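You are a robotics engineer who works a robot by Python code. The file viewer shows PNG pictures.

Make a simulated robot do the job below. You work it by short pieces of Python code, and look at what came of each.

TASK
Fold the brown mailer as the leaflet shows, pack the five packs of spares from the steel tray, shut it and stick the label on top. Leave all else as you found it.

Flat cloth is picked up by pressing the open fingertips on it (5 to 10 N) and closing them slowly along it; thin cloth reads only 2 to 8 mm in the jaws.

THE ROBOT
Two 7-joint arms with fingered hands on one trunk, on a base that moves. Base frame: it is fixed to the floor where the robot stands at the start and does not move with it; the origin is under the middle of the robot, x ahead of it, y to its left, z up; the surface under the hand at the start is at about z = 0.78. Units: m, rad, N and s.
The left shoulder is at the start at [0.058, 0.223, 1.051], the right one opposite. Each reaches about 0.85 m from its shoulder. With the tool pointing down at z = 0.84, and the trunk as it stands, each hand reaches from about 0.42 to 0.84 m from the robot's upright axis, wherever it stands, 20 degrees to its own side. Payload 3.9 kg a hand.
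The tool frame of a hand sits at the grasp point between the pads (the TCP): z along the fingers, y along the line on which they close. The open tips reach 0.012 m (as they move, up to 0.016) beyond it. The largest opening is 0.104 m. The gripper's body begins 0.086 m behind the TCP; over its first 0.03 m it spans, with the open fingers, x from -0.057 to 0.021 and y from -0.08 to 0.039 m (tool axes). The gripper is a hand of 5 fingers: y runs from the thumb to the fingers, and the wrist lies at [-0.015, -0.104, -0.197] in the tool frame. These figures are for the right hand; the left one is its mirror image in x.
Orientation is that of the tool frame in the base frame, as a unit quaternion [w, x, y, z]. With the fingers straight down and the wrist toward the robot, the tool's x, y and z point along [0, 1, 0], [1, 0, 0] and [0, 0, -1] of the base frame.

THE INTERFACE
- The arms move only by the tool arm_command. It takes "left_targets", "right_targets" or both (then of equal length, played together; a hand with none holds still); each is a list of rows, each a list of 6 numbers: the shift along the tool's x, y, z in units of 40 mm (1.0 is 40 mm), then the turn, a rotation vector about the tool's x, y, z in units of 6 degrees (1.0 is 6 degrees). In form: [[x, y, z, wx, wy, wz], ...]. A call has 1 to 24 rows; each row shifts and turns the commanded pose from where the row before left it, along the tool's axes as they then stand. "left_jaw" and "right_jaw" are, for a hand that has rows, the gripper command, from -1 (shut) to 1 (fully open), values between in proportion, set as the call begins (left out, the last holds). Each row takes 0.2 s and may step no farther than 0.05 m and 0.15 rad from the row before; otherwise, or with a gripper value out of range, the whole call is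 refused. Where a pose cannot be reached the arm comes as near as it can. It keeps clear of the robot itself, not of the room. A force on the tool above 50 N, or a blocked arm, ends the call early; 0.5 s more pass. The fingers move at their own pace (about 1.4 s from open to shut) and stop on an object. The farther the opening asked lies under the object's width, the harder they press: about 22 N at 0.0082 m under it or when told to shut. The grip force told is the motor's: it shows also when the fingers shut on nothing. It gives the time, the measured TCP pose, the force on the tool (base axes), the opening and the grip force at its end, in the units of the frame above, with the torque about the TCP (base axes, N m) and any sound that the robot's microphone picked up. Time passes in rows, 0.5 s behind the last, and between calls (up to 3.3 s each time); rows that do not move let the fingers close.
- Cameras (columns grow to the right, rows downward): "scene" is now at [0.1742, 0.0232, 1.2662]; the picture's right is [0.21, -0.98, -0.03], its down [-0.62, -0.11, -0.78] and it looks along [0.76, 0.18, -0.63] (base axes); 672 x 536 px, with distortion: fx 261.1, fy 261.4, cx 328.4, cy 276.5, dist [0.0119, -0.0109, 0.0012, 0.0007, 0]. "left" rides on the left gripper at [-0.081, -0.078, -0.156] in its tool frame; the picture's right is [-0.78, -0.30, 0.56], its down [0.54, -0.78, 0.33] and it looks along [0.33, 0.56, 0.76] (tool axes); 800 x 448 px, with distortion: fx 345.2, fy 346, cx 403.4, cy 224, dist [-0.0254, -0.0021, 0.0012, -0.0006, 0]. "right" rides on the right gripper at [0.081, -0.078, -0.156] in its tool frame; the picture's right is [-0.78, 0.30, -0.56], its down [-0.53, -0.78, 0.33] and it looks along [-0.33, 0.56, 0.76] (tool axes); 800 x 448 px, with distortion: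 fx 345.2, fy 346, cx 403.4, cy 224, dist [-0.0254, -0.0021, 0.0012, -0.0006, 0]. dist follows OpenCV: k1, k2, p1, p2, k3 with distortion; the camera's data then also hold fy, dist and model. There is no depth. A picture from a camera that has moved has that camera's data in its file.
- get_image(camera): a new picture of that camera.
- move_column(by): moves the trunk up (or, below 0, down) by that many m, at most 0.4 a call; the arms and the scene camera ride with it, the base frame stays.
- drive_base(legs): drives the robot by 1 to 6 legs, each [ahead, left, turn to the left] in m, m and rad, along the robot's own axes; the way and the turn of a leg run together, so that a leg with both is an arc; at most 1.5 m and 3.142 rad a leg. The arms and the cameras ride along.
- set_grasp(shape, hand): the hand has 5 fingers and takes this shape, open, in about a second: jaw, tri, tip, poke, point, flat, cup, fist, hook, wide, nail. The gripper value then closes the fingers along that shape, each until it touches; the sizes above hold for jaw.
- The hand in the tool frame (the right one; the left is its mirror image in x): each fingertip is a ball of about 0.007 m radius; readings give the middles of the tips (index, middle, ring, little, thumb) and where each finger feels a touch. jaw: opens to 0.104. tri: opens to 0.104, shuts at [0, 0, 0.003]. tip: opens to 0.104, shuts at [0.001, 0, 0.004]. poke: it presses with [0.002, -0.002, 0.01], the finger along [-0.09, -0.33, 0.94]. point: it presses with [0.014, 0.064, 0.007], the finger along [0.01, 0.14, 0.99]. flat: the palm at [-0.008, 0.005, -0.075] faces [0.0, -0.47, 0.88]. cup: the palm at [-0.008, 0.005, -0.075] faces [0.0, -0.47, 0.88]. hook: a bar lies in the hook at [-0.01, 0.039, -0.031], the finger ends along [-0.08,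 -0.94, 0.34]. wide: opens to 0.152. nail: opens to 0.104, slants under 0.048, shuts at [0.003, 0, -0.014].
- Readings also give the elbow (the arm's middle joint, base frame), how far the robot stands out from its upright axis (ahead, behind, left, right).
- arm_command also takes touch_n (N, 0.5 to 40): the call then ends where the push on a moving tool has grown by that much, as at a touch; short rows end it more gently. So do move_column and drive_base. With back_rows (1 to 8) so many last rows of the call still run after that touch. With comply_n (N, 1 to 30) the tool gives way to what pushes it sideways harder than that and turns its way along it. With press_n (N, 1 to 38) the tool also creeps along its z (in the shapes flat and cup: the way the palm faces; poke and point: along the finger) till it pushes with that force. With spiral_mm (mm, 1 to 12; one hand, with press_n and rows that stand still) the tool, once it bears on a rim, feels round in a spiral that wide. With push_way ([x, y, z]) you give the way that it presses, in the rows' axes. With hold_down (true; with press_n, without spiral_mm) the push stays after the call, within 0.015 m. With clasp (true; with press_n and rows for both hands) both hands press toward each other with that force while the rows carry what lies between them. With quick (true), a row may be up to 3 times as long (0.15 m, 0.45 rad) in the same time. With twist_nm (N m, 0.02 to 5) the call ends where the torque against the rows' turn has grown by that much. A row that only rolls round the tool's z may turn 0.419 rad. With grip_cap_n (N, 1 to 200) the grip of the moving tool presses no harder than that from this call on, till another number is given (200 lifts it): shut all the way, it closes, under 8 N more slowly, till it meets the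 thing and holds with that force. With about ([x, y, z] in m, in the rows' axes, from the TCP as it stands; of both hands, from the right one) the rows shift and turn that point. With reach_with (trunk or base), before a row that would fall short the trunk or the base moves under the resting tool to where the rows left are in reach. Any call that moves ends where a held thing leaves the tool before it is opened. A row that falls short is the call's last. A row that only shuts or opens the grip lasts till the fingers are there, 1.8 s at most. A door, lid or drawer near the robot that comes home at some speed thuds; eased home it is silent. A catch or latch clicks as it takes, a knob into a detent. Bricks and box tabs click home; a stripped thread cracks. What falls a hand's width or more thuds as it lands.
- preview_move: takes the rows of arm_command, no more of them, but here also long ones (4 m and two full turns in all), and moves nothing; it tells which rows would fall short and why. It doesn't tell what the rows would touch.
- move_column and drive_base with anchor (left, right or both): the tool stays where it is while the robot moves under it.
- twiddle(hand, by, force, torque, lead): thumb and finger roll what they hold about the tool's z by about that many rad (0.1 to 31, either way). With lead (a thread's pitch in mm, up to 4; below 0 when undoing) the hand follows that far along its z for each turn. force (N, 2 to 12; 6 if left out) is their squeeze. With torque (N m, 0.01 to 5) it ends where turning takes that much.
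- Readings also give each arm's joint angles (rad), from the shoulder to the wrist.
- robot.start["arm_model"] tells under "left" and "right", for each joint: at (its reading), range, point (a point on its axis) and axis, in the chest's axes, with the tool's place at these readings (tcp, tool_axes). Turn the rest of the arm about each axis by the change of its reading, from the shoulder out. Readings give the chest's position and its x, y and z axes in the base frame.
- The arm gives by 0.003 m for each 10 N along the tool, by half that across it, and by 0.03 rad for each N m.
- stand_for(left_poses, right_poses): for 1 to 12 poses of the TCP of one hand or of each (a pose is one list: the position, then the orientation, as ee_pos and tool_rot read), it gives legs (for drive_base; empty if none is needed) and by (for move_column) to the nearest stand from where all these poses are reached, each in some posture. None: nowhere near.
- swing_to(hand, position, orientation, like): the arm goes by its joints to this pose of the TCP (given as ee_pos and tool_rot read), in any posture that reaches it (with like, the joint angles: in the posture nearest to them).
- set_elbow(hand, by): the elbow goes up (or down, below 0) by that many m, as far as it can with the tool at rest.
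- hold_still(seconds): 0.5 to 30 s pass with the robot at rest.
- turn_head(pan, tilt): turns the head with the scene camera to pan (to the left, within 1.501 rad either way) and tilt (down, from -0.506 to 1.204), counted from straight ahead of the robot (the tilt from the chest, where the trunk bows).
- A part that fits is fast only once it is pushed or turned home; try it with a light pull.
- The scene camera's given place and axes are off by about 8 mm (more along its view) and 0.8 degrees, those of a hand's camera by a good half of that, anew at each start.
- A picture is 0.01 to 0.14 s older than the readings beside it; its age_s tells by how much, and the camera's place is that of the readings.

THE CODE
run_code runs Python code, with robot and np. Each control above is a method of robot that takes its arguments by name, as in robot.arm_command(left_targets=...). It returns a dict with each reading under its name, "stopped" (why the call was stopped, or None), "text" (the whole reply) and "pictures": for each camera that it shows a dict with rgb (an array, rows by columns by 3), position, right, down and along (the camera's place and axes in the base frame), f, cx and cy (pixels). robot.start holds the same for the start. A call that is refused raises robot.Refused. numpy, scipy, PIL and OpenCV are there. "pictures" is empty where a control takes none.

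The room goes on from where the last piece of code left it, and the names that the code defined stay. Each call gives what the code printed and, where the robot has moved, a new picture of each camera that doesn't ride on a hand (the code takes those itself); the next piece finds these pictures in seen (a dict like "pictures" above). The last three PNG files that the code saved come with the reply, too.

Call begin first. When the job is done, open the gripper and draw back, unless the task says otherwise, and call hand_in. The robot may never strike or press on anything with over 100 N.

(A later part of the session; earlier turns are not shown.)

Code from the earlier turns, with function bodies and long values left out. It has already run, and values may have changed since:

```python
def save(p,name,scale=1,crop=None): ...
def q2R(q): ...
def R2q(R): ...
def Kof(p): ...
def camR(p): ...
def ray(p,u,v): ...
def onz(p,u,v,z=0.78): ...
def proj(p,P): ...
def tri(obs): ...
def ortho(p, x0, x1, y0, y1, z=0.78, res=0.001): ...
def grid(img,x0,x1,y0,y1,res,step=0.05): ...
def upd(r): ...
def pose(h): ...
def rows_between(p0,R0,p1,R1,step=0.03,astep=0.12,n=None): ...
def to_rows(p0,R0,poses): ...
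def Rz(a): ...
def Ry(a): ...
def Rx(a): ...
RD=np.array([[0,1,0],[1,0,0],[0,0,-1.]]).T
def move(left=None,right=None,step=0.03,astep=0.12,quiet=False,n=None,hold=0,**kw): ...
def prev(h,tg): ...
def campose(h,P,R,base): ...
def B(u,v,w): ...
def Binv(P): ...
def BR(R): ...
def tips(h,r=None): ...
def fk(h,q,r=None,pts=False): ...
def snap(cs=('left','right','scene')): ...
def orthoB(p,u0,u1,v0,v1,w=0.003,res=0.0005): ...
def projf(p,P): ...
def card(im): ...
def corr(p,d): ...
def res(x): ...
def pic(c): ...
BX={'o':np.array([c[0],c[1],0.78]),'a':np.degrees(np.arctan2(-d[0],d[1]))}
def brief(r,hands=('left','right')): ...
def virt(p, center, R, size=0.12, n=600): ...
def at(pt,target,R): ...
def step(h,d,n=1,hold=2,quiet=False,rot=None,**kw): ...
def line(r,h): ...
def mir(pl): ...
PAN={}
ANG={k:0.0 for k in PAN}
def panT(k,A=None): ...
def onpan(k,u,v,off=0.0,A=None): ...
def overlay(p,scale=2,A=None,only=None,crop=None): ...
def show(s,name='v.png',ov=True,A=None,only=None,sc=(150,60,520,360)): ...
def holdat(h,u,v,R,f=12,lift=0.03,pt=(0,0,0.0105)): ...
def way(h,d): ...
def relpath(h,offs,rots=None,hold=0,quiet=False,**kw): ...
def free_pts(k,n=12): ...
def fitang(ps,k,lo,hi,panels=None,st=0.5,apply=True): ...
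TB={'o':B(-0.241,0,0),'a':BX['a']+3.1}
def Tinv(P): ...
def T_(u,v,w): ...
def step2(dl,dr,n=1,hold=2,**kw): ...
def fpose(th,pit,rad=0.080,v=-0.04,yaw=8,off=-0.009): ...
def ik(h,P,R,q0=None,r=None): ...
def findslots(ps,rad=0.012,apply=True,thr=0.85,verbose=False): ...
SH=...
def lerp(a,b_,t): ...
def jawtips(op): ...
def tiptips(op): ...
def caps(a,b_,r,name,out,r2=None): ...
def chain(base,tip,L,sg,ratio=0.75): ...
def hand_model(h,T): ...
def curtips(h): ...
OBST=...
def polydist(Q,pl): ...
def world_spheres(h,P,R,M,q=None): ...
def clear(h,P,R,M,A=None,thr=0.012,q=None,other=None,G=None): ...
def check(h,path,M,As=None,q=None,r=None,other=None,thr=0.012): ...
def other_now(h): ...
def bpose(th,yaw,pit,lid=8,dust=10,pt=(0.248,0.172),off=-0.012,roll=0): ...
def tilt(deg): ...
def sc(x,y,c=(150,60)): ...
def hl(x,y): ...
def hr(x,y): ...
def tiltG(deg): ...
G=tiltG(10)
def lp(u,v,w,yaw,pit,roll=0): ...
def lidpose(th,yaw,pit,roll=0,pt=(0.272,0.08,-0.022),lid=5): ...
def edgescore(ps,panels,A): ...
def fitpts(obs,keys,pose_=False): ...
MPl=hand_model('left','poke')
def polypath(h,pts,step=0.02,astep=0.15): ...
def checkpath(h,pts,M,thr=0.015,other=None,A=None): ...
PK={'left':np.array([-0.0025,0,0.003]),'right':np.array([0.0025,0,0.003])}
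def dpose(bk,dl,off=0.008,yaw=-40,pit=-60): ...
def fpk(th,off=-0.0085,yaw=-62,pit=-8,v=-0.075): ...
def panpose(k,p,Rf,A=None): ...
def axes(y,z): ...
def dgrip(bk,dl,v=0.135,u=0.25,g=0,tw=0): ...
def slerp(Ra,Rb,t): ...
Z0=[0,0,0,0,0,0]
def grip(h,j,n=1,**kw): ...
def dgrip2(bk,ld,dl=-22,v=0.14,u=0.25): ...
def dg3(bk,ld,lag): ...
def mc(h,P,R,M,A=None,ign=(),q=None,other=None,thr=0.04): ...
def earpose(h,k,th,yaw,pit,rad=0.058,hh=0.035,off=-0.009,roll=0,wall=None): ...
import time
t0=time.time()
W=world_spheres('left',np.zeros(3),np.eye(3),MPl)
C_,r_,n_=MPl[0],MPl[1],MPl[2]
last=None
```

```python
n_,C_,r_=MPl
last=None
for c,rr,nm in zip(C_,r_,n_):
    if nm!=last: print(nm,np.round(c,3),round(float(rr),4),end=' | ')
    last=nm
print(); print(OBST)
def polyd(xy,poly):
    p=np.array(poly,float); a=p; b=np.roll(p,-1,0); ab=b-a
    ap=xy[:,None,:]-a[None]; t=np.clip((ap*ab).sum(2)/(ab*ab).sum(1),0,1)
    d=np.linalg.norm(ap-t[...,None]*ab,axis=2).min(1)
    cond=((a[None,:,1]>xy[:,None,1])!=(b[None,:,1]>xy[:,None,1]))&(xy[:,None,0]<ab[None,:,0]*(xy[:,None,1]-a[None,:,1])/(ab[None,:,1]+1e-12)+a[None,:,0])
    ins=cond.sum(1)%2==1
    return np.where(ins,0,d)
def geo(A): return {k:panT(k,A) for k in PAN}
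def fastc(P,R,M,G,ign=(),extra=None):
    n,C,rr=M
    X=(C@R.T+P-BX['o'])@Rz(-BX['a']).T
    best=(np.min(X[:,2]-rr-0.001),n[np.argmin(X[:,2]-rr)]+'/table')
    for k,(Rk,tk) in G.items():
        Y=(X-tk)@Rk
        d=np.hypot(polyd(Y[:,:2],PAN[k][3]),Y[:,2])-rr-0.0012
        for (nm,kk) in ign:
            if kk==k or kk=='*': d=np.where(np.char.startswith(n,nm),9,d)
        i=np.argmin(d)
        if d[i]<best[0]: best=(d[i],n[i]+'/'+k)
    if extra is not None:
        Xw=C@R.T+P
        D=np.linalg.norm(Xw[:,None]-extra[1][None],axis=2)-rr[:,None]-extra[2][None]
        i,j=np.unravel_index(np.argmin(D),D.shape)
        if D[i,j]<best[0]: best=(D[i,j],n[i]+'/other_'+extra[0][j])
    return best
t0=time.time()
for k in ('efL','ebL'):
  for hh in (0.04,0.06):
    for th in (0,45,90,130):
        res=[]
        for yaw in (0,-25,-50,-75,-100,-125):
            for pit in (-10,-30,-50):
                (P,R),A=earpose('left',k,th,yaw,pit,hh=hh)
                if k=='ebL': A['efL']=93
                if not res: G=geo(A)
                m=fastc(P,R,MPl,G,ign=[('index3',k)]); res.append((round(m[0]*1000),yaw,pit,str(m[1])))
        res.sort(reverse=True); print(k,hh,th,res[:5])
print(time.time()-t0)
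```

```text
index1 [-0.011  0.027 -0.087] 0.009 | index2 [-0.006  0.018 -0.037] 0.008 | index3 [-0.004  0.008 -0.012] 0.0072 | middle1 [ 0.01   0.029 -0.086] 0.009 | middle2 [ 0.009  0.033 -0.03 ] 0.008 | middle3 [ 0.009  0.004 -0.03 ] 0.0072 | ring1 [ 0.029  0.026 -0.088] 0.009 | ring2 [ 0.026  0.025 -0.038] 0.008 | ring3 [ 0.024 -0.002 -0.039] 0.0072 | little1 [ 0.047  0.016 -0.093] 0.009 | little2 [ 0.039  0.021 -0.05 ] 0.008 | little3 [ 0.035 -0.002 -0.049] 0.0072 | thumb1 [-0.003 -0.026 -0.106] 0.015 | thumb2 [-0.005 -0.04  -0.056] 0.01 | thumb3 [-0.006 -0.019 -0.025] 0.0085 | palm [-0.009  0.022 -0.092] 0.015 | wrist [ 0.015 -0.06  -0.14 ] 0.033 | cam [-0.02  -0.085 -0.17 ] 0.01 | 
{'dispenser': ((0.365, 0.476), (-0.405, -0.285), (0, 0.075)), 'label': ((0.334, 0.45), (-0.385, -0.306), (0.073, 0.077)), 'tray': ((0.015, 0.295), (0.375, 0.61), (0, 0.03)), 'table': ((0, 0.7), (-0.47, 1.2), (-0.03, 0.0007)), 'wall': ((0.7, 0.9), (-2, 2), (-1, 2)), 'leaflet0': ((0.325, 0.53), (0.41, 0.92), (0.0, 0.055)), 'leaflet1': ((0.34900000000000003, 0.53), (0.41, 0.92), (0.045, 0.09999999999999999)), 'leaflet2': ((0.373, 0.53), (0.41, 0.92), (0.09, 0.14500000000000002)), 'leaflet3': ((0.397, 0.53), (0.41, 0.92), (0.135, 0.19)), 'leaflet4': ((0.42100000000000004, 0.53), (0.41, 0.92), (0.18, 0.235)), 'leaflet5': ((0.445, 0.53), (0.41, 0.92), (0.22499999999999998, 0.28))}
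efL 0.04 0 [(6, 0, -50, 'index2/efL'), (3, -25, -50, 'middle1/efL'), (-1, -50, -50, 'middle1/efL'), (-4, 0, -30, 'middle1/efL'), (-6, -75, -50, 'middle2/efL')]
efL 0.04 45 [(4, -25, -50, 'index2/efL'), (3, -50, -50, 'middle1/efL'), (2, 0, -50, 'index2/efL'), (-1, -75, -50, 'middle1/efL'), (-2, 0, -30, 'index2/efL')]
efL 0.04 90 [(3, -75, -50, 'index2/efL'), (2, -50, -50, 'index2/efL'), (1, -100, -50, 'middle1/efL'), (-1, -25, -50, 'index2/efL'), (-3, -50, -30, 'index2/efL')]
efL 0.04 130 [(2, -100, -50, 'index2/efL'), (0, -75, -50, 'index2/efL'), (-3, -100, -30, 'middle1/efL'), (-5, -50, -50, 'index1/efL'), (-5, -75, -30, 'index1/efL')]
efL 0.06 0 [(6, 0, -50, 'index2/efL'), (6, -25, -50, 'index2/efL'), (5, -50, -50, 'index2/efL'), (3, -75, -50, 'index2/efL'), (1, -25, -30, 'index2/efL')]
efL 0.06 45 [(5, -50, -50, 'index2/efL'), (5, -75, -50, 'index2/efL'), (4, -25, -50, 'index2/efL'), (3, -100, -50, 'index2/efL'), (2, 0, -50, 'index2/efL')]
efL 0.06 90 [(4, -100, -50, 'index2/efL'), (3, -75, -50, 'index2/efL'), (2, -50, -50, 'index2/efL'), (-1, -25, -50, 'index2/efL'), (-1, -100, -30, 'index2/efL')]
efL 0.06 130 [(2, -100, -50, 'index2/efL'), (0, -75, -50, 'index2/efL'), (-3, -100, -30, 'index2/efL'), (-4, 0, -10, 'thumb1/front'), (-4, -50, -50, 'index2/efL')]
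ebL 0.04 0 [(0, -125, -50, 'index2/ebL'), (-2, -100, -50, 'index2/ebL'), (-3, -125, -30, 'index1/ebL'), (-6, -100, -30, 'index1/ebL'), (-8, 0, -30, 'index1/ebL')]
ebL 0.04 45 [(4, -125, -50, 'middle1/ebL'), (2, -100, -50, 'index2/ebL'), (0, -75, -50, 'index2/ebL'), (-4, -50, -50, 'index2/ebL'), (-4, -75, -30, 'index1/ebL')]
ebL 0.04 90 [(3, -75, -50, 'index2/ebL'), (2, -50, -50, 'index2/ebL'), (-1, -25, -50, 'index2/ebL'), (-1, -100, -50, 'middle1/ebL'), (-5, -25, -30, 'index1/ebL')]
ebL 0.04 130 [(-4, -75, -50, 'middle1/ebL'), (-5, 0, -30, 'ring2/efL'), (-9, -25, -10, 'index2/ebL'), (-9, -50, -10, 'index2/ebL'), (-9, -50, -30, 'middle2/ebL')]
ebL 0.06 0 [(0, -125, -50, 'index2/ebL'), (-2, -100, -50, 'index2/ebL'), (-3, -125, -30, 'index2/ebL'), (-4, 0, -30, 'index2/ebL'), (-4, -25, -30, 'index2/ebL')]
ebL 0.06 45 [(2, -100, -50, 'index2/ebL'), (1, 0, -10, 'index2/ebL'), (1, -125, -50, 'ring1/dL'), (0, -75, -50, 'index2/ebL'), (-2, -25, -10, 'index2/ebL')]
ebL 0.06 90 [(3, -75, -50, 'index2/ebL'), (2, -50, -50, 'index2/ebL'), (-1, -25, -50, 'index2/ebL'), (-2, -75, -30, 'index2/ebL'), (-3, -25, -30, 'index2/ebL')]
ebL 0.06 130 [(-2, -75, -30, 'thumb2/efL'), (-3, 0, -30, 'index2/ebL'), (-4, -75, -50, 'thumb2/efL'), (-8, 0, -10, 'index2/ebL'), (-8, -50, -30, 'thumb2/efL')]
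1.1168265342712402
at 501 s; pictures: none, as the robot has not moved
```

```python
for k in SH: print(k,SH[k])
def tipsof(h,T):
    T=np.array(SH[T] if isinstance(T,str) else T,float).copy()
    if h=='left': T[:,0]*=-1
    return T
def probe_model(h,T,fi):
    n,C,rr=hand_model(h,T); t=tipsof(h,T)[fi]
    nm=['index','middle','ring','little','thumb'][fi]
    d=np.linalg.norm(C-t,axis=1)
    bonus=np.where(np.char.startswith(n,nm),np.maximum(0,0.016-0.3*d),0)
    return (n,C,rr),t,bonus
def fastp(P,R,M,bonus,G,tk,extra=None):
    n,C,rr=M
    X=(C@R.T+P-BX['o'])@Rz(-BX['a']).T
    i=np.argmin(X[:,2]-rr); best=(X[i,2]-rr[i]-0.001,n[i]+'/table')
    for k,(Rk,t) in G.items():
        Y=(X-t)@Rk
        sel=np.abs(Y[:,2])-rr<best[0]+0.0012
        if not sel.any(): continue
        d=np.hypot(polyd(Y[sel,:2],PAN[k][3]),Y[sel,2])-rr[sel]-0.0012
        if k in tk: d=d+bonus[sel]
        i=np.argmin(d)
        if d[i]<best[0]: best=(d[i],n[sel][i]+'/'+k)
    if extra is not None:
        Xw=C@R.T+P
        D=np.linalg.norm(Xw[:,None]-extra[1][None],axis=2)-rr[:,None]-extra[2][None]
        i,j=np.unravel_index(np.argmin(D),D.shape)
        if D[i,j]<best[0]: best=(D[i,j],n[i]+'/other_'+extra[0][j])
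    return best
def earpt(k,th,rad=0.055,hh=0.045,off=-0.009,base=None):
    A=dict(base or ANG); A[k]=th
    wk='front' if k[1]=='f' else 'back'
    if th>30: A[wk]=min(A[wk],92.8)
    su=-1 if k[1]=='f' else 1; sv=1 if k[2]=='L' else -1
    return B(*onpan(k,su*(0.0755+hh),sv*(0.114+rad),off,A)),A
def OR(yaw,pit,roll=0): return BR(Rz(yaw)@Ry(pit)@RD@Rz(roll))
def search(h,path,tk,cands,yaws,pits,rolls,top=6,extra=None):
    Gs=[geo(A) for c,A in path]; out=[]
    for (T,fi) in cands:
        M,t,bo=probe_model(h,T,fi); res=[]
        for yaw in yaws:
            for pit in pits:
                for ro in rolls:
                    R=OR(yaw,pit,ro); w=(9,'')
                    for i,((c,A),G) in enumerate(zip(path,Gs)):
                        m=fastp(c-R@t,R,M,bo,G,tk,extra)
                        if m[0]<w[0]: w=(m[0],m[1]+'@%d'%i)
                        if w[0]<-0.002: break
                    res.append((round(w[0]*1000,1),yaw,pit,ro,str(w[1])))
        res.sort(reverse=True); k=0
        for x in res[:40]:
            R=OR(*x[1:4]); q=None; e=0
            for c,A in (path[0],path[-1]):
                q,e1,e2=ik(h,c-R@t,R,q); e=max(e,e1+0.1*e2)
            if e<0.002:
                print(T if isinstance(T,str) else 'custom',fi,x); k+=1
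                if k>=top: break
t0=time.time()
path=[earpt('efL',th) for th in (0,45,90,130)]
search('left',path,['efL'],[('jaw',4),('tip',4),('tip',0),('point',0)],range(0,-131,-20),(0,-15,-30,-45,-60),(-60,-30,0,30,60),top=4)
print(time.time()-t0)
```

```text
jaw [[0.006, 0.059, 0.003], [-0.011, 0.059, 0.004], [-0.028, 0.06, 0], [-0.043, 0.057, -0.019], [0, -0.06, 0.002]]
jaw0 [[0.006, 0.007, 0.004], [-0.011, 0.007, 0.004], [-0.027, 0.008, 0], [-0.042, 0.01, -0.012], [0, -0.008, 0.003]]
poke [[0.0025, 0, 0.003], [-0.009, -0.003, -0.047], [-0.025, -0.007, -0.055], [-0.037, -0.009, -0.0625], [0.006, -0.002, -0.0414]]
point [[0.0142, 0.0671, -0.0019], [-0.0099, -0.0081, -0.052], [-0.025, -0.0106, -0.0592], [-0.0377, -0.0107, -0.0617], [0.0172, 0.0343, -0.0266]]
flat [[0.012, 0.094, -0.0219], [-0.0106, 0.1029, -0.0165], [-0.0319, 0.0949, -0.0217], [-0.0537, 0.0722, -0.0318], [0.0487, 0.05, -0.0436]]
hook [[0.008, 0.0326, -0.0164], [-0.0095, 0.0374, -0.0101], [-0.028, 0.0312, -0.0161], [-0.0465, 0.022, -0.03], [0.0496, 0.0494, -0.0424]]
nail [[0.001, 0.0298, -0.0131], [-0.009, -0.004, -0.047], [-0.025, -0.007, -0.055], [-0.036, -0.0085, -0.0616], [0.001, -0.0315, -0.0149]]
tip [[0.0004, 0.058, 0.0008], [-0.009, -0.004, -0.045], [-0.023, -0.007, -0.053], [-0.038, -0.009, -0.0565], [0.004, -0.056, 0.003]]
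jaw 4 (np.float64(11.7), -80, -60, 60, 'thumb1/efL@3')
jaw 4 (np.float64(11.3), -80, -60, 30, 'thumb2/efL@0')
jaw 4 (np.float64(10.2), -80, -60, 0, 'thumb2/efL@0')
jaw 4 (np.float64(9.0), -80, -45, 0, 'thumb2/efL@0')
tip 4 (np.float64(11.6), -60, -60, -30, 'index3/dL@2')
tip 4 (np.float64(9.5), -80, -60, 0, 'thumb2/efL@0')
tip 4 (np.float64(9.3), -80, -60, 30, 'middle2/efL@2')
tip 4 (np.float64(8.8), -80, -60, -30, 'thumb2/efL@0')
tip 0 (np.float64(7.2), -100, -15, -30, 'index1/efL@3')
tip 0 (np.float64(6.9), -120, -15, -60, 'index1/efL@3')
tip 0 (np.float64(5.9), -100, -30, -60, 'thumb3/table@2')
tip 0 (np.float64(3.9), -60, -15, 30, 'middle1/efL@0')
point 0 (np.float64(14.5), -60, -45, 30, 'cam/table@2')
point 0 (np.float64(13.1), -60, -30, 30, 'index2/efL@0')
point 0 (np.float64(12.5), -60, -45, 60, 'index2/efL@0')
point 0 (np.float64(10.9), -40, -45, 60, 'index1/efL@3')
4.279052734375
at 501 s; pictures: none, as the robot has not moved
```

```python
for base,name in ((dict(ANG),'front flat'),(dict(ANG,efL=93,front=92.8),'front in')):
    for ths in ((0,30,60,90,130),(0,30,60),(60,90,130)):
        print(name,ths)
        path=[earpt('ebL',th,base=base,hh=0.05) for th in ths]
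        search('left',path,['ebL'],[('point',0)],range(-30,-151,-15),(0,-15,-30,-45,-60),(-90,-60,-30,0,30,60),top=4)
print('front with back in')
path=[earpt('efL',th,base=dict(ANG,ebL=93)) for th in (0,45,90,130)]
search('left',path,['efL'],[('point',0)],range(0,-131,-15),(0,-15,-30,-45,-60),(-60,-30,0,30,60),top=4)
```

```text
front flat (0, 30, 60, 90, 130)
point 0 (np.float64(11.5), -120, -45, -60, 'thumb3/ebL@0')
point 0 (np.float64(10.0), -105, -45, -30, 'index2/ebL@0')
point 0 (np.float64(9.7), -135, -60, -90, 'thumb3/ebL@0')
point 0 (np.float64(9.6), -120, -60, -90, 'thumb3/ebL@0')
front flat (0, 30, 60)
point 0 (np.float64(12.8), -120, -30, -30, 'index2/ebL@0')
point 0 (np.float64(11.5), -120, -45, -60, 'thumb3/ebL@0')
point 0 (np.float64(10.9), -135, -30, -60, 'thumb3/ebL@0')
point 0 (np.float64(10.4), -150, -15, -60, 'thumb3/ebL@0')
front flat (60, 90, 130)
point 0 (np.float64(14.6), -60, -30, 0, 'index3/ebL@1')
point 0 (np.float64(14.6), -60, -45, 30, 'index3/ebL@1')
point 0 (np.float64(14.6), -60, -45, 0, 'index3/ebL@1')
point 0 (np.float64(14.6), -75, -30, 0, 'index3/ebL@1')
front in (0, 30, 60, 90, 130)
point 0 (np.float64(10.0), -105, -45, -30, 'index2/ebL@0')
point 0 (np.float64(9.7), -135, -60, -90, 'thumb3/ebL@0')
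point 0 (np.float64(9.0), -120, -45, -60, 'thumb3/efL@4')
point 0 (np.float64(7.8), -105, -30, -30, 'index2/ebL@0')
front in (0, 30, 60)
point 0 (np.float64(12.8), -120, -30, -30, 'index2/ebL@0')
point 0 (np.float64(11.5), -120, -45, -60, 'thumb3/ebL@0')
point 0 (np.float64(10.9), -135, -30, -60, 'thumb3/ebL@0')
point 0 (np.float64(10.4), -150, -15, -60, 'thumb3/ebL@0')
front in (60, 90, 130)
point 0 (np.float64(14.4), -90, -45, 0, 'index3/efL@1')
point 0 (np.float64(12.6), -135, -45, -60, 'index2/ebL@2')
point 0 (np.float64(12.1), -105, -45, -30, 'ring2/oL@1')
point 0 (np.float64(12.1), -120, -45, -30, 'ring2/oL@1')
front with back in
point 0 (np.float64(14.5), -60, -45, 30, 'cam/table@2')
point 0 (np.float64(13.1), -60, -30, 30, 'index2/efL@0')
point 0 (np.float64(12.8), -45, -45, 60, 'index2/efL@3')
point 0 (np.float64(12.1), -75, -30, 0, 'index2/efL@0')
at 501 s; pictures: none, as the robot has not moved
```

```python
r=robot.arm_command(right_targets=[Z0]*8,press_n=19,hold_down=True); upd(r); line(r,'right')
r=step('left',(0,0.04,0),quiet=True)
r=robot.set_grasp(shape='point',hand='left'); upd(r); print(r['left_fingertips'])
MPt={h:probe_model(h,'point',0) for h in ('left','right')}
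PT={h:MPt[h][1] for h in MPt}
def ppose(h,c,o): R=OR(*o); return (c-R@PT[h],R)
def lerp(a,b,t): return tuple(np.array(a,float)*(1-t)+np.array(b,float)*t)
o0=(-115,-35,-30); o1=(-80,-35,-5)
pre=[ppose('left',B(0.11,0.24,0.12),o0),ppose('left',B(0.105,0.225,0.055),o0),ppose('left',B(0.10,0.169,0.05),o0)]
print(checkpath('left',pre,MPt['left'][0]))
q=None
for th in (0,20,45,70,90,110,130):
    c,A=earpt('ebL',th,hh=0.05); P,R=ppose('left',c,lerp(o0,o1,th/130)); q=ik('left',P,R,q)[0]
    print(th,np.round(q,2),clear('left',P,R,MPt['left'][0],A=A,q=q,thr=0.015))
```

```text
r tcp [ 0.0534 -0.2537  0.0136] idx [ 0.0545 -0.202   0.0092] thb [ 0.0515 -0.3056  0.0106] F [-0.7  0.3 18.3]  {'right_still pressing with': 19, 'right_touch': [[0.003, 0.056, 0.01], None, None, None, [0.0036, -0.058, 0.0106]]}
[[-0.0142, 0.0673, -0.0016], [0.01, -0.0079, -0.0529], [0.0242, -0.0102, -0.0573], [0.0381, -0.0109, -0.0611], [-0.0201, 0.0321, -0.0253]]
  2 [0.095 0.272 0.144]  wrist/leaflet1:23 wrist/leaflet2:27
  3 [0.097 0.276 0.135]  wrist/leaflet2:11 wrist/leaflet1:14
  4 [0.1   0.279 0.126] IK! 0.006 0.03 [ 1.3  0.4 -0.8  0.3  2.3 -1.9 -0.9] wrist/leaflet2:-3 wrist/leaflet1:10 wrist/leaflet3:20
  5 [0.103 0.283 0.117] IK! 0.011 0.05 [ 1.3  0.4 -0.8  0.3  2.2 -1.9 -1. ] wrist/leaflet2:-13 wrist/leaflet3:7 wrist/leaflet1:11
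  6 [0.105 0.286 0.108] IK! 0.014 0.07 [ 1.3  0.4 -0.8  0.3  2.2 -1.9 -1.2] wrist/leaflet2:-19 wrist/leaflet3:-3 wrist/leaflet1:15 wrist/leaflet4:22
  7 [0.108 0.289 0.099] IK! 0.016 0.08 [ 1.3  0.4 -0.9  0.3  2.2 -1.9 -1.3] wrist/leaflet2:-19 wrist/leaflet3:-12 wrist/leaflet4:13 wrist/leaflet1:21
  8 [0.11  0.293 0.09 ] IK! 0.017 0.09 [ 1.3  0.4 -0.9  0.3  2.1 -1.9 -1.5] wrist/leaflet3:-17 wrist/leaflet2:-15 wrist/leaflet4:7 wrist/leaflet1:28
  9 [0.113 0.296 0.081] IK! 0.017 0.08 [ 1.4  0.4 -0.9  0.3  2.1 -1.9 -1.6] wrist/leaflet3:-20 wrist/leaflet2:-10 wrist/leaflet4:4
  10 [0.112 0.293 0.065] IK! 0.017 0.09 [ 1.3  0.4 -0.9  0.3  2.1 -1.9 -1.7] wrist/leaflet2:-25 wrist/leaflet3:-18 wrist/leaflet4:7 wrist/leaflet1:18
  11 [0.11  0.289 0.049] IK! 0.018 0.09 [ 1.3  0.4 -1.   0.3  2.1 -1.9 -1.7] wrist/leaflet2:-36 wrist/leaflet3:-15 wrist/leaflet1:2 wrist/leaflet4:14
  12 [0.109 0.285 0.032] IK! 0.018 0.10 [ 1.3  0.4 -1.   0.3  2.1 -1.9 -1.7] wrist/leaflet2:-35 wrist/leaflet1:-13 wrist/leaflet3:-13 wrist/leaflet4:24
  13 [0.108 0.281 0.016] IK! 0.019 0.10 [ 1.3  0.4 -1.   0.3  2.1 -1.8 -1.7] wrist/leaflet2:-31 wrist/leaflet1:-27 wrist/leaflet3:-8 wrist/leaflet0:16
  14 [0.106 0.263 0.014] IK! 0.015 0.08 [ 1.3  0.4 -1.   0.3  2.1 -1.8 -1.7] wrist/leaflet1:-15 wrist/leaflet2:-14 wrist/leaflet3:6 wrist/leaflet0:20
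  15 [0.105 0.244 0.013] IK! 0.010 0.05 [ 1.2  0.3 -1.   0.3  2.1 -1.8 -1.7] wrist/leaflet1:1 wrist/leaflet2:4 wrist/leaflet3:21 wrist/leaflet0:28
  16 [0.103 0.225 0.011] IK! 0.006 0.03 [ 1.2  0.3 -1.   0.3  2.1 -1.8 -1.7] wrist/leaflet1:18 wrist/leaflet2:23
path checked, 15 remarks; end q [ 1.24  0.31 -1.01  0.25  2.14 -1.81 -1.7 ]
15
0 [ 1.21  0.33 -0.94  0.3   2.09 -1.84 -1.68] index3/ebL:1 index2/ebL:4 index1/ebL:14 thumb3/ebL:14 wrist/leaflet1:19 wrist/leaflet2:28
20 [ 1.05  0.51 -0.88  0.71  2.15 -1.7  -1.54] index3/ebL:1 index2/ebL:7 wrist/leaflet1:27
45 [ 0.92  0.63 -0.83  1.    2.19 -1.56 -1.47] index3/ebL:1 index2/ebL:10
70 [ 0.81  0.71 -0.79  1.22  2.21 -1.41 -1.44] index3/ebL:1 index2/ebL:12
90 [ 0.74  0.74 -0.77  1.35  2.2  -1.3  -1.42] index3/ebL:1 index2/ebL:12
110 [ 0.69  0.75 -0.77  1.44  2.18 -1.19 -1.41] index3/ebL:1 index2/ebL:12
130 [ 0.67  0.74 -0.77  1.5   2.14 -1.1  -1.39] index3/ebL:1 index2/ebL:10
at 505 s; pictures: scene
```

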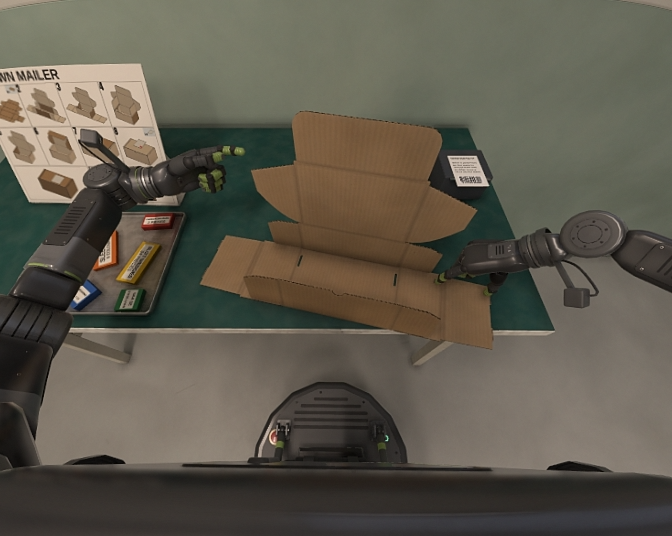

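```python
def obsd(Xw,rr,n):
    Y=(Xw-TB['o'])@Rz(-TB['a']).T; best=(9,'')
    for k,b in OBST.items():
        if k=='table': continue
        b=np.array(b); d=np.linalg.norm(np.maximum(np.maximum(b[:,0]-Y,Y-b[:,1]),0),axis=1)-rr-(0.02 if k.startswith('leaf') else 0.005)
        i=np.argmin(d)
        if d[i]<best[0]: best=(d[i],n[i]+'/'+k)
    return best
def ontable(Xw):
    return ((Xw-TB['o'])@Rz(-TB['a']).T)
def fastp(P,R,M,bonus,G,tk,extra=None):
    n,C,rr=M
    Xw=C@R.T+P
    X=(Xw-BX['o'])@Rz(-BX['a']).T
    Y=ontable(Xw); dt=np.hypot(np.maximum(-Y[:,0],0),np.maximum(np.maximum(Y[:,2]-0.0007,-0.035-Y[:,2]),0))-rr
    if 'table' in tk: dt=dt+bonus
    i=np.argmin(dt); best=(dt[i],n[i]+'/table')
    o=obsd(Xw,rr,n)
    if o[0]<best[0]: best=o
    for k,(Rk,t) in G.items():
        Y=(X-t)@Rk
        sel=np.abs(Y[:,2])-rr<best[0]+0.0012
        if not sel.any(): continue
        d=np.hypot(polyd(Y[sel,:2],PAN[k][3]),Y[sel,2])-rr[sel]-0.0012
        if k in tk: d=d+bonus[sel]
        i=np.argmin(d)
        if d[i]<best[0]: best=(d[i],n[sel][i]+'/'+k)
    if extra is not None:
        D=np.linalg.norm(Xw[:,None]-extra[1][None],axis=2)-rr[:,None]-extra[2][None]
        i,j=np.unravel_index(np.argmin(D),D.shape)
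        if D[i,j]<best[0]: best=(D[i,j],n[i]+'/other_'+extra[0][j])
    return best
for ths in ((0,30,60,90,130),(0,30)):
    print(ths)
    path=[(B(0.105,0.169,0.05),dict(ANG))]+[earpt('ebL',th,hh=0.05) for th in ths]
    search('left',path,['ebL'],[('point',0)],range(-45,-136,-15),(-15,-30,-45,-60,-75,-90),(-105,-90,-75,-60,-45,-30,-15,0),top=8)
```

```text
(0, 30, 60, 90, 130)
point 0 (np.float64(10.8), -120, -30, -45, 'index2/ebL@1')
point 0 (np.float64(10.0), -120, -45, -75, 'thumb3/ebL@1')
point 0 (np.float64(8.7), -120, -30, -60, 'index2/ebL@1')
point 0 (np.float64(8.6), -120, -60, -90, 'thumb3/ebL@0')
point 0 (np.float64(8.5), -135, -45, -75, 'wrist/leaflet1@0')
point 0 (np.float64(8.4), -120, -75, -105, 'thumb3/ebL@1')
point 0 (np.float64(7.8), -105, -30, -30, 'index2/ebL@1')
point 0 (np.float64(7.8), -135, -30, -75, 'thumb3/ebL@1')
(0, 30)
point 0 (np.float64(10.9), -135, -30, -60, 'thumb3/ebL@1')
point 0 (np.float64(10.8), -120, -30, -45, 'index2/ebL@1')
point 0 (np.float64(10.8), -135, -15, -45, 'thumb3/ebL@1')
point 0 (np.float64(10.0), -120, -45, -75, 'thumb3/ebL@1')
point 0 (np.float64(9.2), -120, -15, -30, 'index2/ebL@1')
point 0 (np.float64(8.7), -120, -30, -60, 'index2/ebL@1')
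point 0 (np.float64(8.6), -120, -60, -90, 'thumb3/ebL@0')
point 0 (np.float64(8.5), -135, -45, -75, 'wrist/leaflet1@0')
at 505 s; pictures: none, as the robot has not moved
```

```python
def tipB(h,i=0):
    P,R=pose(h); return Binv(P+R@PT[h])
print(tipB('left'))
def plan(h,cs,os_,M=None,thr=0.015,ign=()):
    q=None; out=[]
    for (c,A),o in zip(cs,os_):
        P,R=ppose(h,c,o); q,e1,e2=ik(h,P,R,q); out.append((P,R))
        t=' '.join(e for e in clear(h,P,R,M or MPt[h][0],A=A,q=q,thr=thr,other=other_now('left' if h=='right' else 'right')).split() if not any(i in e for i in ign))
        print(np.round(Binv(c),3),'IK!' if e1>0.001 else '',np.round(q,1),t)
    return out
o0=(-118,-42,-70); o1=(-85,-38,-15)
pre=[ppose('left',B(0.12,0.215,0.14),o0),ppose('left',B(0.11,0.2,0.06),o0),ppose('left',B(0.10,0.169,0.05),o0)]
print(checkpath('left',pre,MPt['left'][0],thr=0.02))
ths=(0,20,45,70,90,110,130)
pp=plan('left',[earpt('ebL',th,hh=0.05) for th in ths],[lerp(o0,o1,th/130) for th in ths])
```

```text
[0.15287783 0.24879064 0.18589516]
  13 [0.061 0.219 0.024]  thumb3/ebL:9 index3/ebL:17 index2/ebL:19
path checked, 1 remarks; end q [ 0.9   0.67 -0.79  1.1   2.06 -1.37 -0.75]
1
[0.084 0.169 0.052]  [ 0.9  0.7 -0.8  1.2  2.1 -1.3 -0.7] index3/ebL:1 index2/ebL:3 thumb3/ebL:9 index1/ebL:11
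[0.065 0.169 0.052]  [ 0.8  0.8 -0.7  1.3  2.1 -1.3 -0.8] index3/ebL:1 index2/ebL:6 thumb3/ebL:12
[0.043 0.159 0.052]  [ 0.7  0.8 -0.7  1.4  2.1 -1.3 -1. ] index3/ebL:1 index2/ebL:10
[0.026 0.141 0.052]  [ 0.6  0.8 -0.6  1.4  2.2 -1.2 -1.1] index3/ebL:1 index2/ebL:12 wrist/tray:26
[0.02  0.123 0.052]  [ 0.6  0.8 -0.6  1.5  2.1 -1.2 -1.1] index3/ebL:1 index2/ebL:13 wrist/tray:27
[0.02  0.104 0.052]  [ 0.6  0.7 -0.6  1.5  2.1 -1.2 -1.2] index3/ebL:1 index2/ebL:12
[0.027 0.086 0.052]  [ 0.6  0.7 -0.6  1.5  2.1 -1.1 -1.3] index3/ebL:1 index2/ebL:11 forearm/tray:29
at 505 s; pictures: none, as the robot has not moved
```

```python
r=move(left=pre,step=0.02,hold=1,quiet=True); print(tipB('left'),r['stopped'])
def earpath(h,k,ths,o0,o1,hh=0.047):
    out=[]
    for th in ths:
        rad=np.interp(th,[0,85,130],[0.055,0.052,0.063]); h2=np.interp(th,[0,85,130],[hh+0.003,hh+0.003,hh-0.004])
        c,A=earpt(k,th,rad=rad,hh=h2); out.append(ppose(h,c,lerp(o0,o1,min(th,130)/130)))
    return out
r=move(left=earpath('left','ebL',(0,20,40,60),o0,o1),step=0.01,hold=2)
r=move(left=earpath('left','ebL',(75,90,103,115),o0,o1),step=0.01,hold=2)
s=snap(); show(s,'v.png',A=dict(ANG,ebL=115))
```

```text
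[0.1021463  0.16956795 0.04953925] None
t=510.8 stopped=None
 left tcp=[0.0058 0.2022 0.0162] idx=[0.0326 0.154  0.052 ] thb=[0.0126 0.1926 0.059 ] F=[2.7 8.  1.4] op=0.0000 gf=0.0
  left_touch: [[-0.0151, 0.0611, 0.0032], None, None, None, [-0.0245, 0.0365, -0.0221]]
  right_still pressing with: 19
  right_touch: [[0.0031, 0.0553, 0.0095], None, None, None, [0.0009, -0.0592, 0.0086]]
t=513.1 stopped=stopped in row 10 (left hand): the force on the tool passed its limit at 52 N (the readings are from after the stop); the commanded pose is now the measured one
 left tcp=[0.0109 0.1604 0.0111] idx=[0.0154 0.1172 0.0495] thb=[0.0066 0.1509 0.051 ] F=[-5.2 50.4  9.6] op=0.0959 gf=0.1
  left_touch: [[-0.0222, 0.0531, 0.0054], None, None, None, [-0.0207, 0.0245, -0.0187]]
  right_touch: [[0.0052, 0.0509, -0.0367], None, None, None, [0.0038, -0.0591, 0.0101]]
  stops so far: 1, the hardest at 52 N
  stopped in row 10 (left hand): the force on the tool passed its limit at 52 N (the readings are from after the stop); the commanded pose is now the measured one
at 513 s; hardest force stop 52 N; pictures: scene, s_v.png, v.png
```

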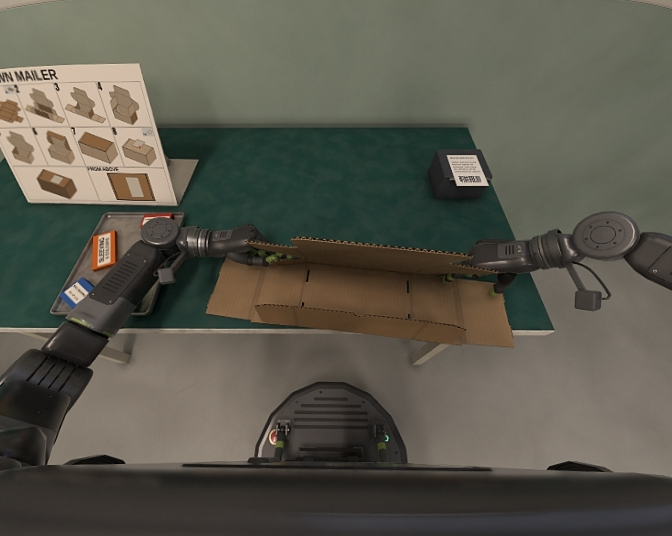

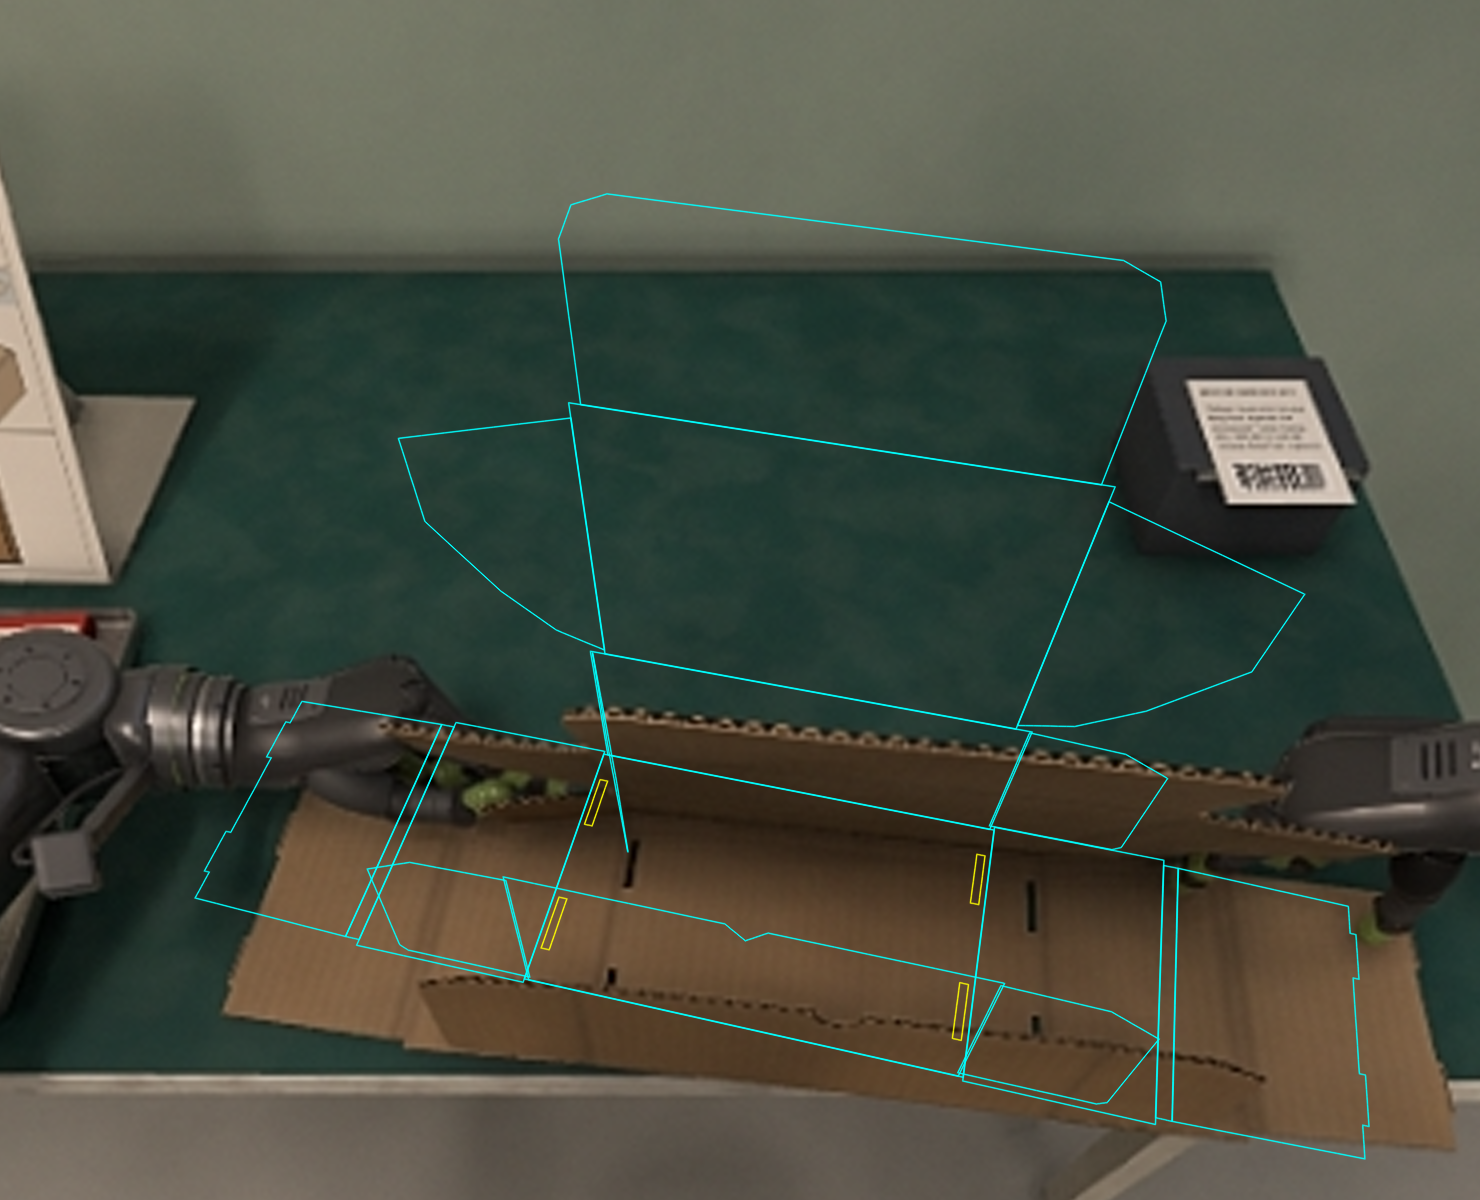

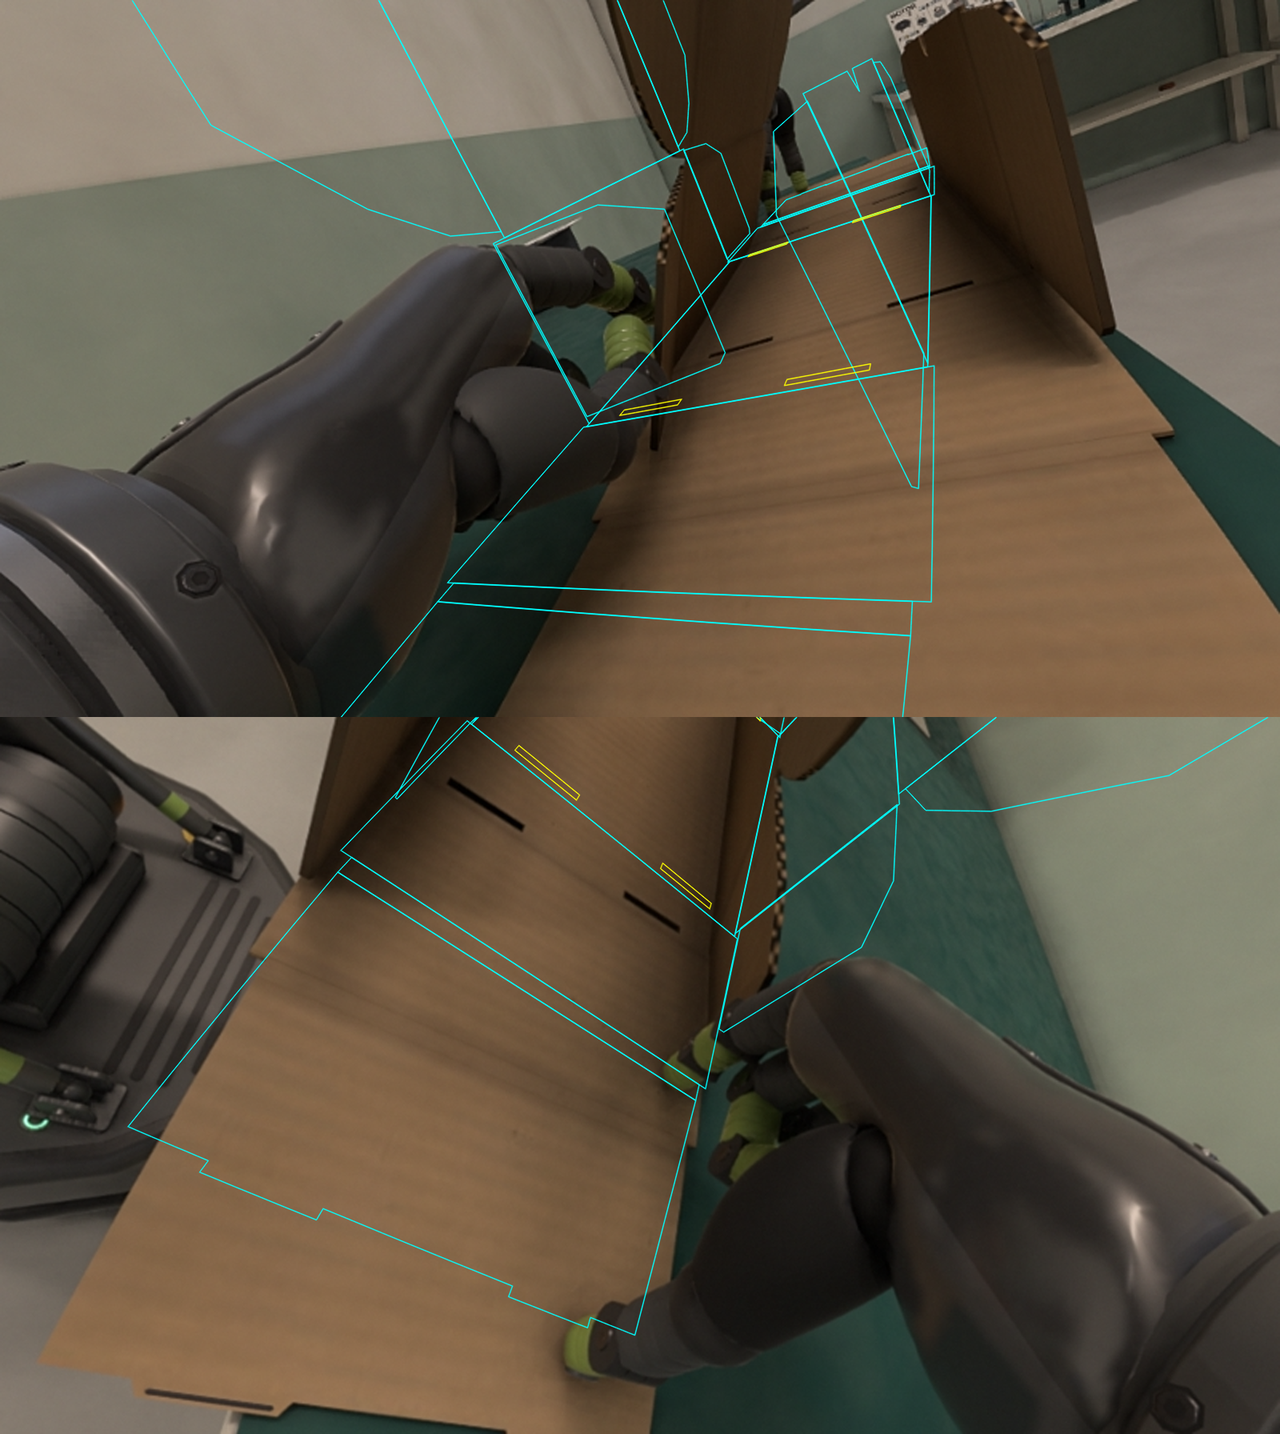

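```python
r=step('left',(0.004,0.03,0.003),n=4)
print(line(r,'right'))
r=step('left',(0.04,0.04,0.0),n=5)
s=snap(); show(s,'v.png',ov=False)
```

```text
l tcp [0.0127 0.1951 0.0133] idx [0.0253 0.1488 0.0553] thb [0.0084 0.1871 0.0568] F [ 0.1 -0.1  0.2]  {'stops so far': '1, the hardest at 52 N'}
r tcp [ 0.0558 -0.265   0.0152] idx [ 0.0588 -0.2131  0.013 ] thb [ 0.0525 -0.3175  0.0111] F [-0.2 -0.2  4.8]  {'right_touch': [None, None, None, None, [0.0032, -0.059, 0.009]], 'stops so far': '1, the hardest at 52 N'}
None
l tcp [0.0521 0.2321 0.0127] idx [0.0647 0.1857 0.0547] thb [0.0479 0.224  0.0562] F [0.1 0.  0.2]  {'stops so far': '1, the hardest at 52 N'}
at 517 s; pictures: scene, s_v.png, v.png
```

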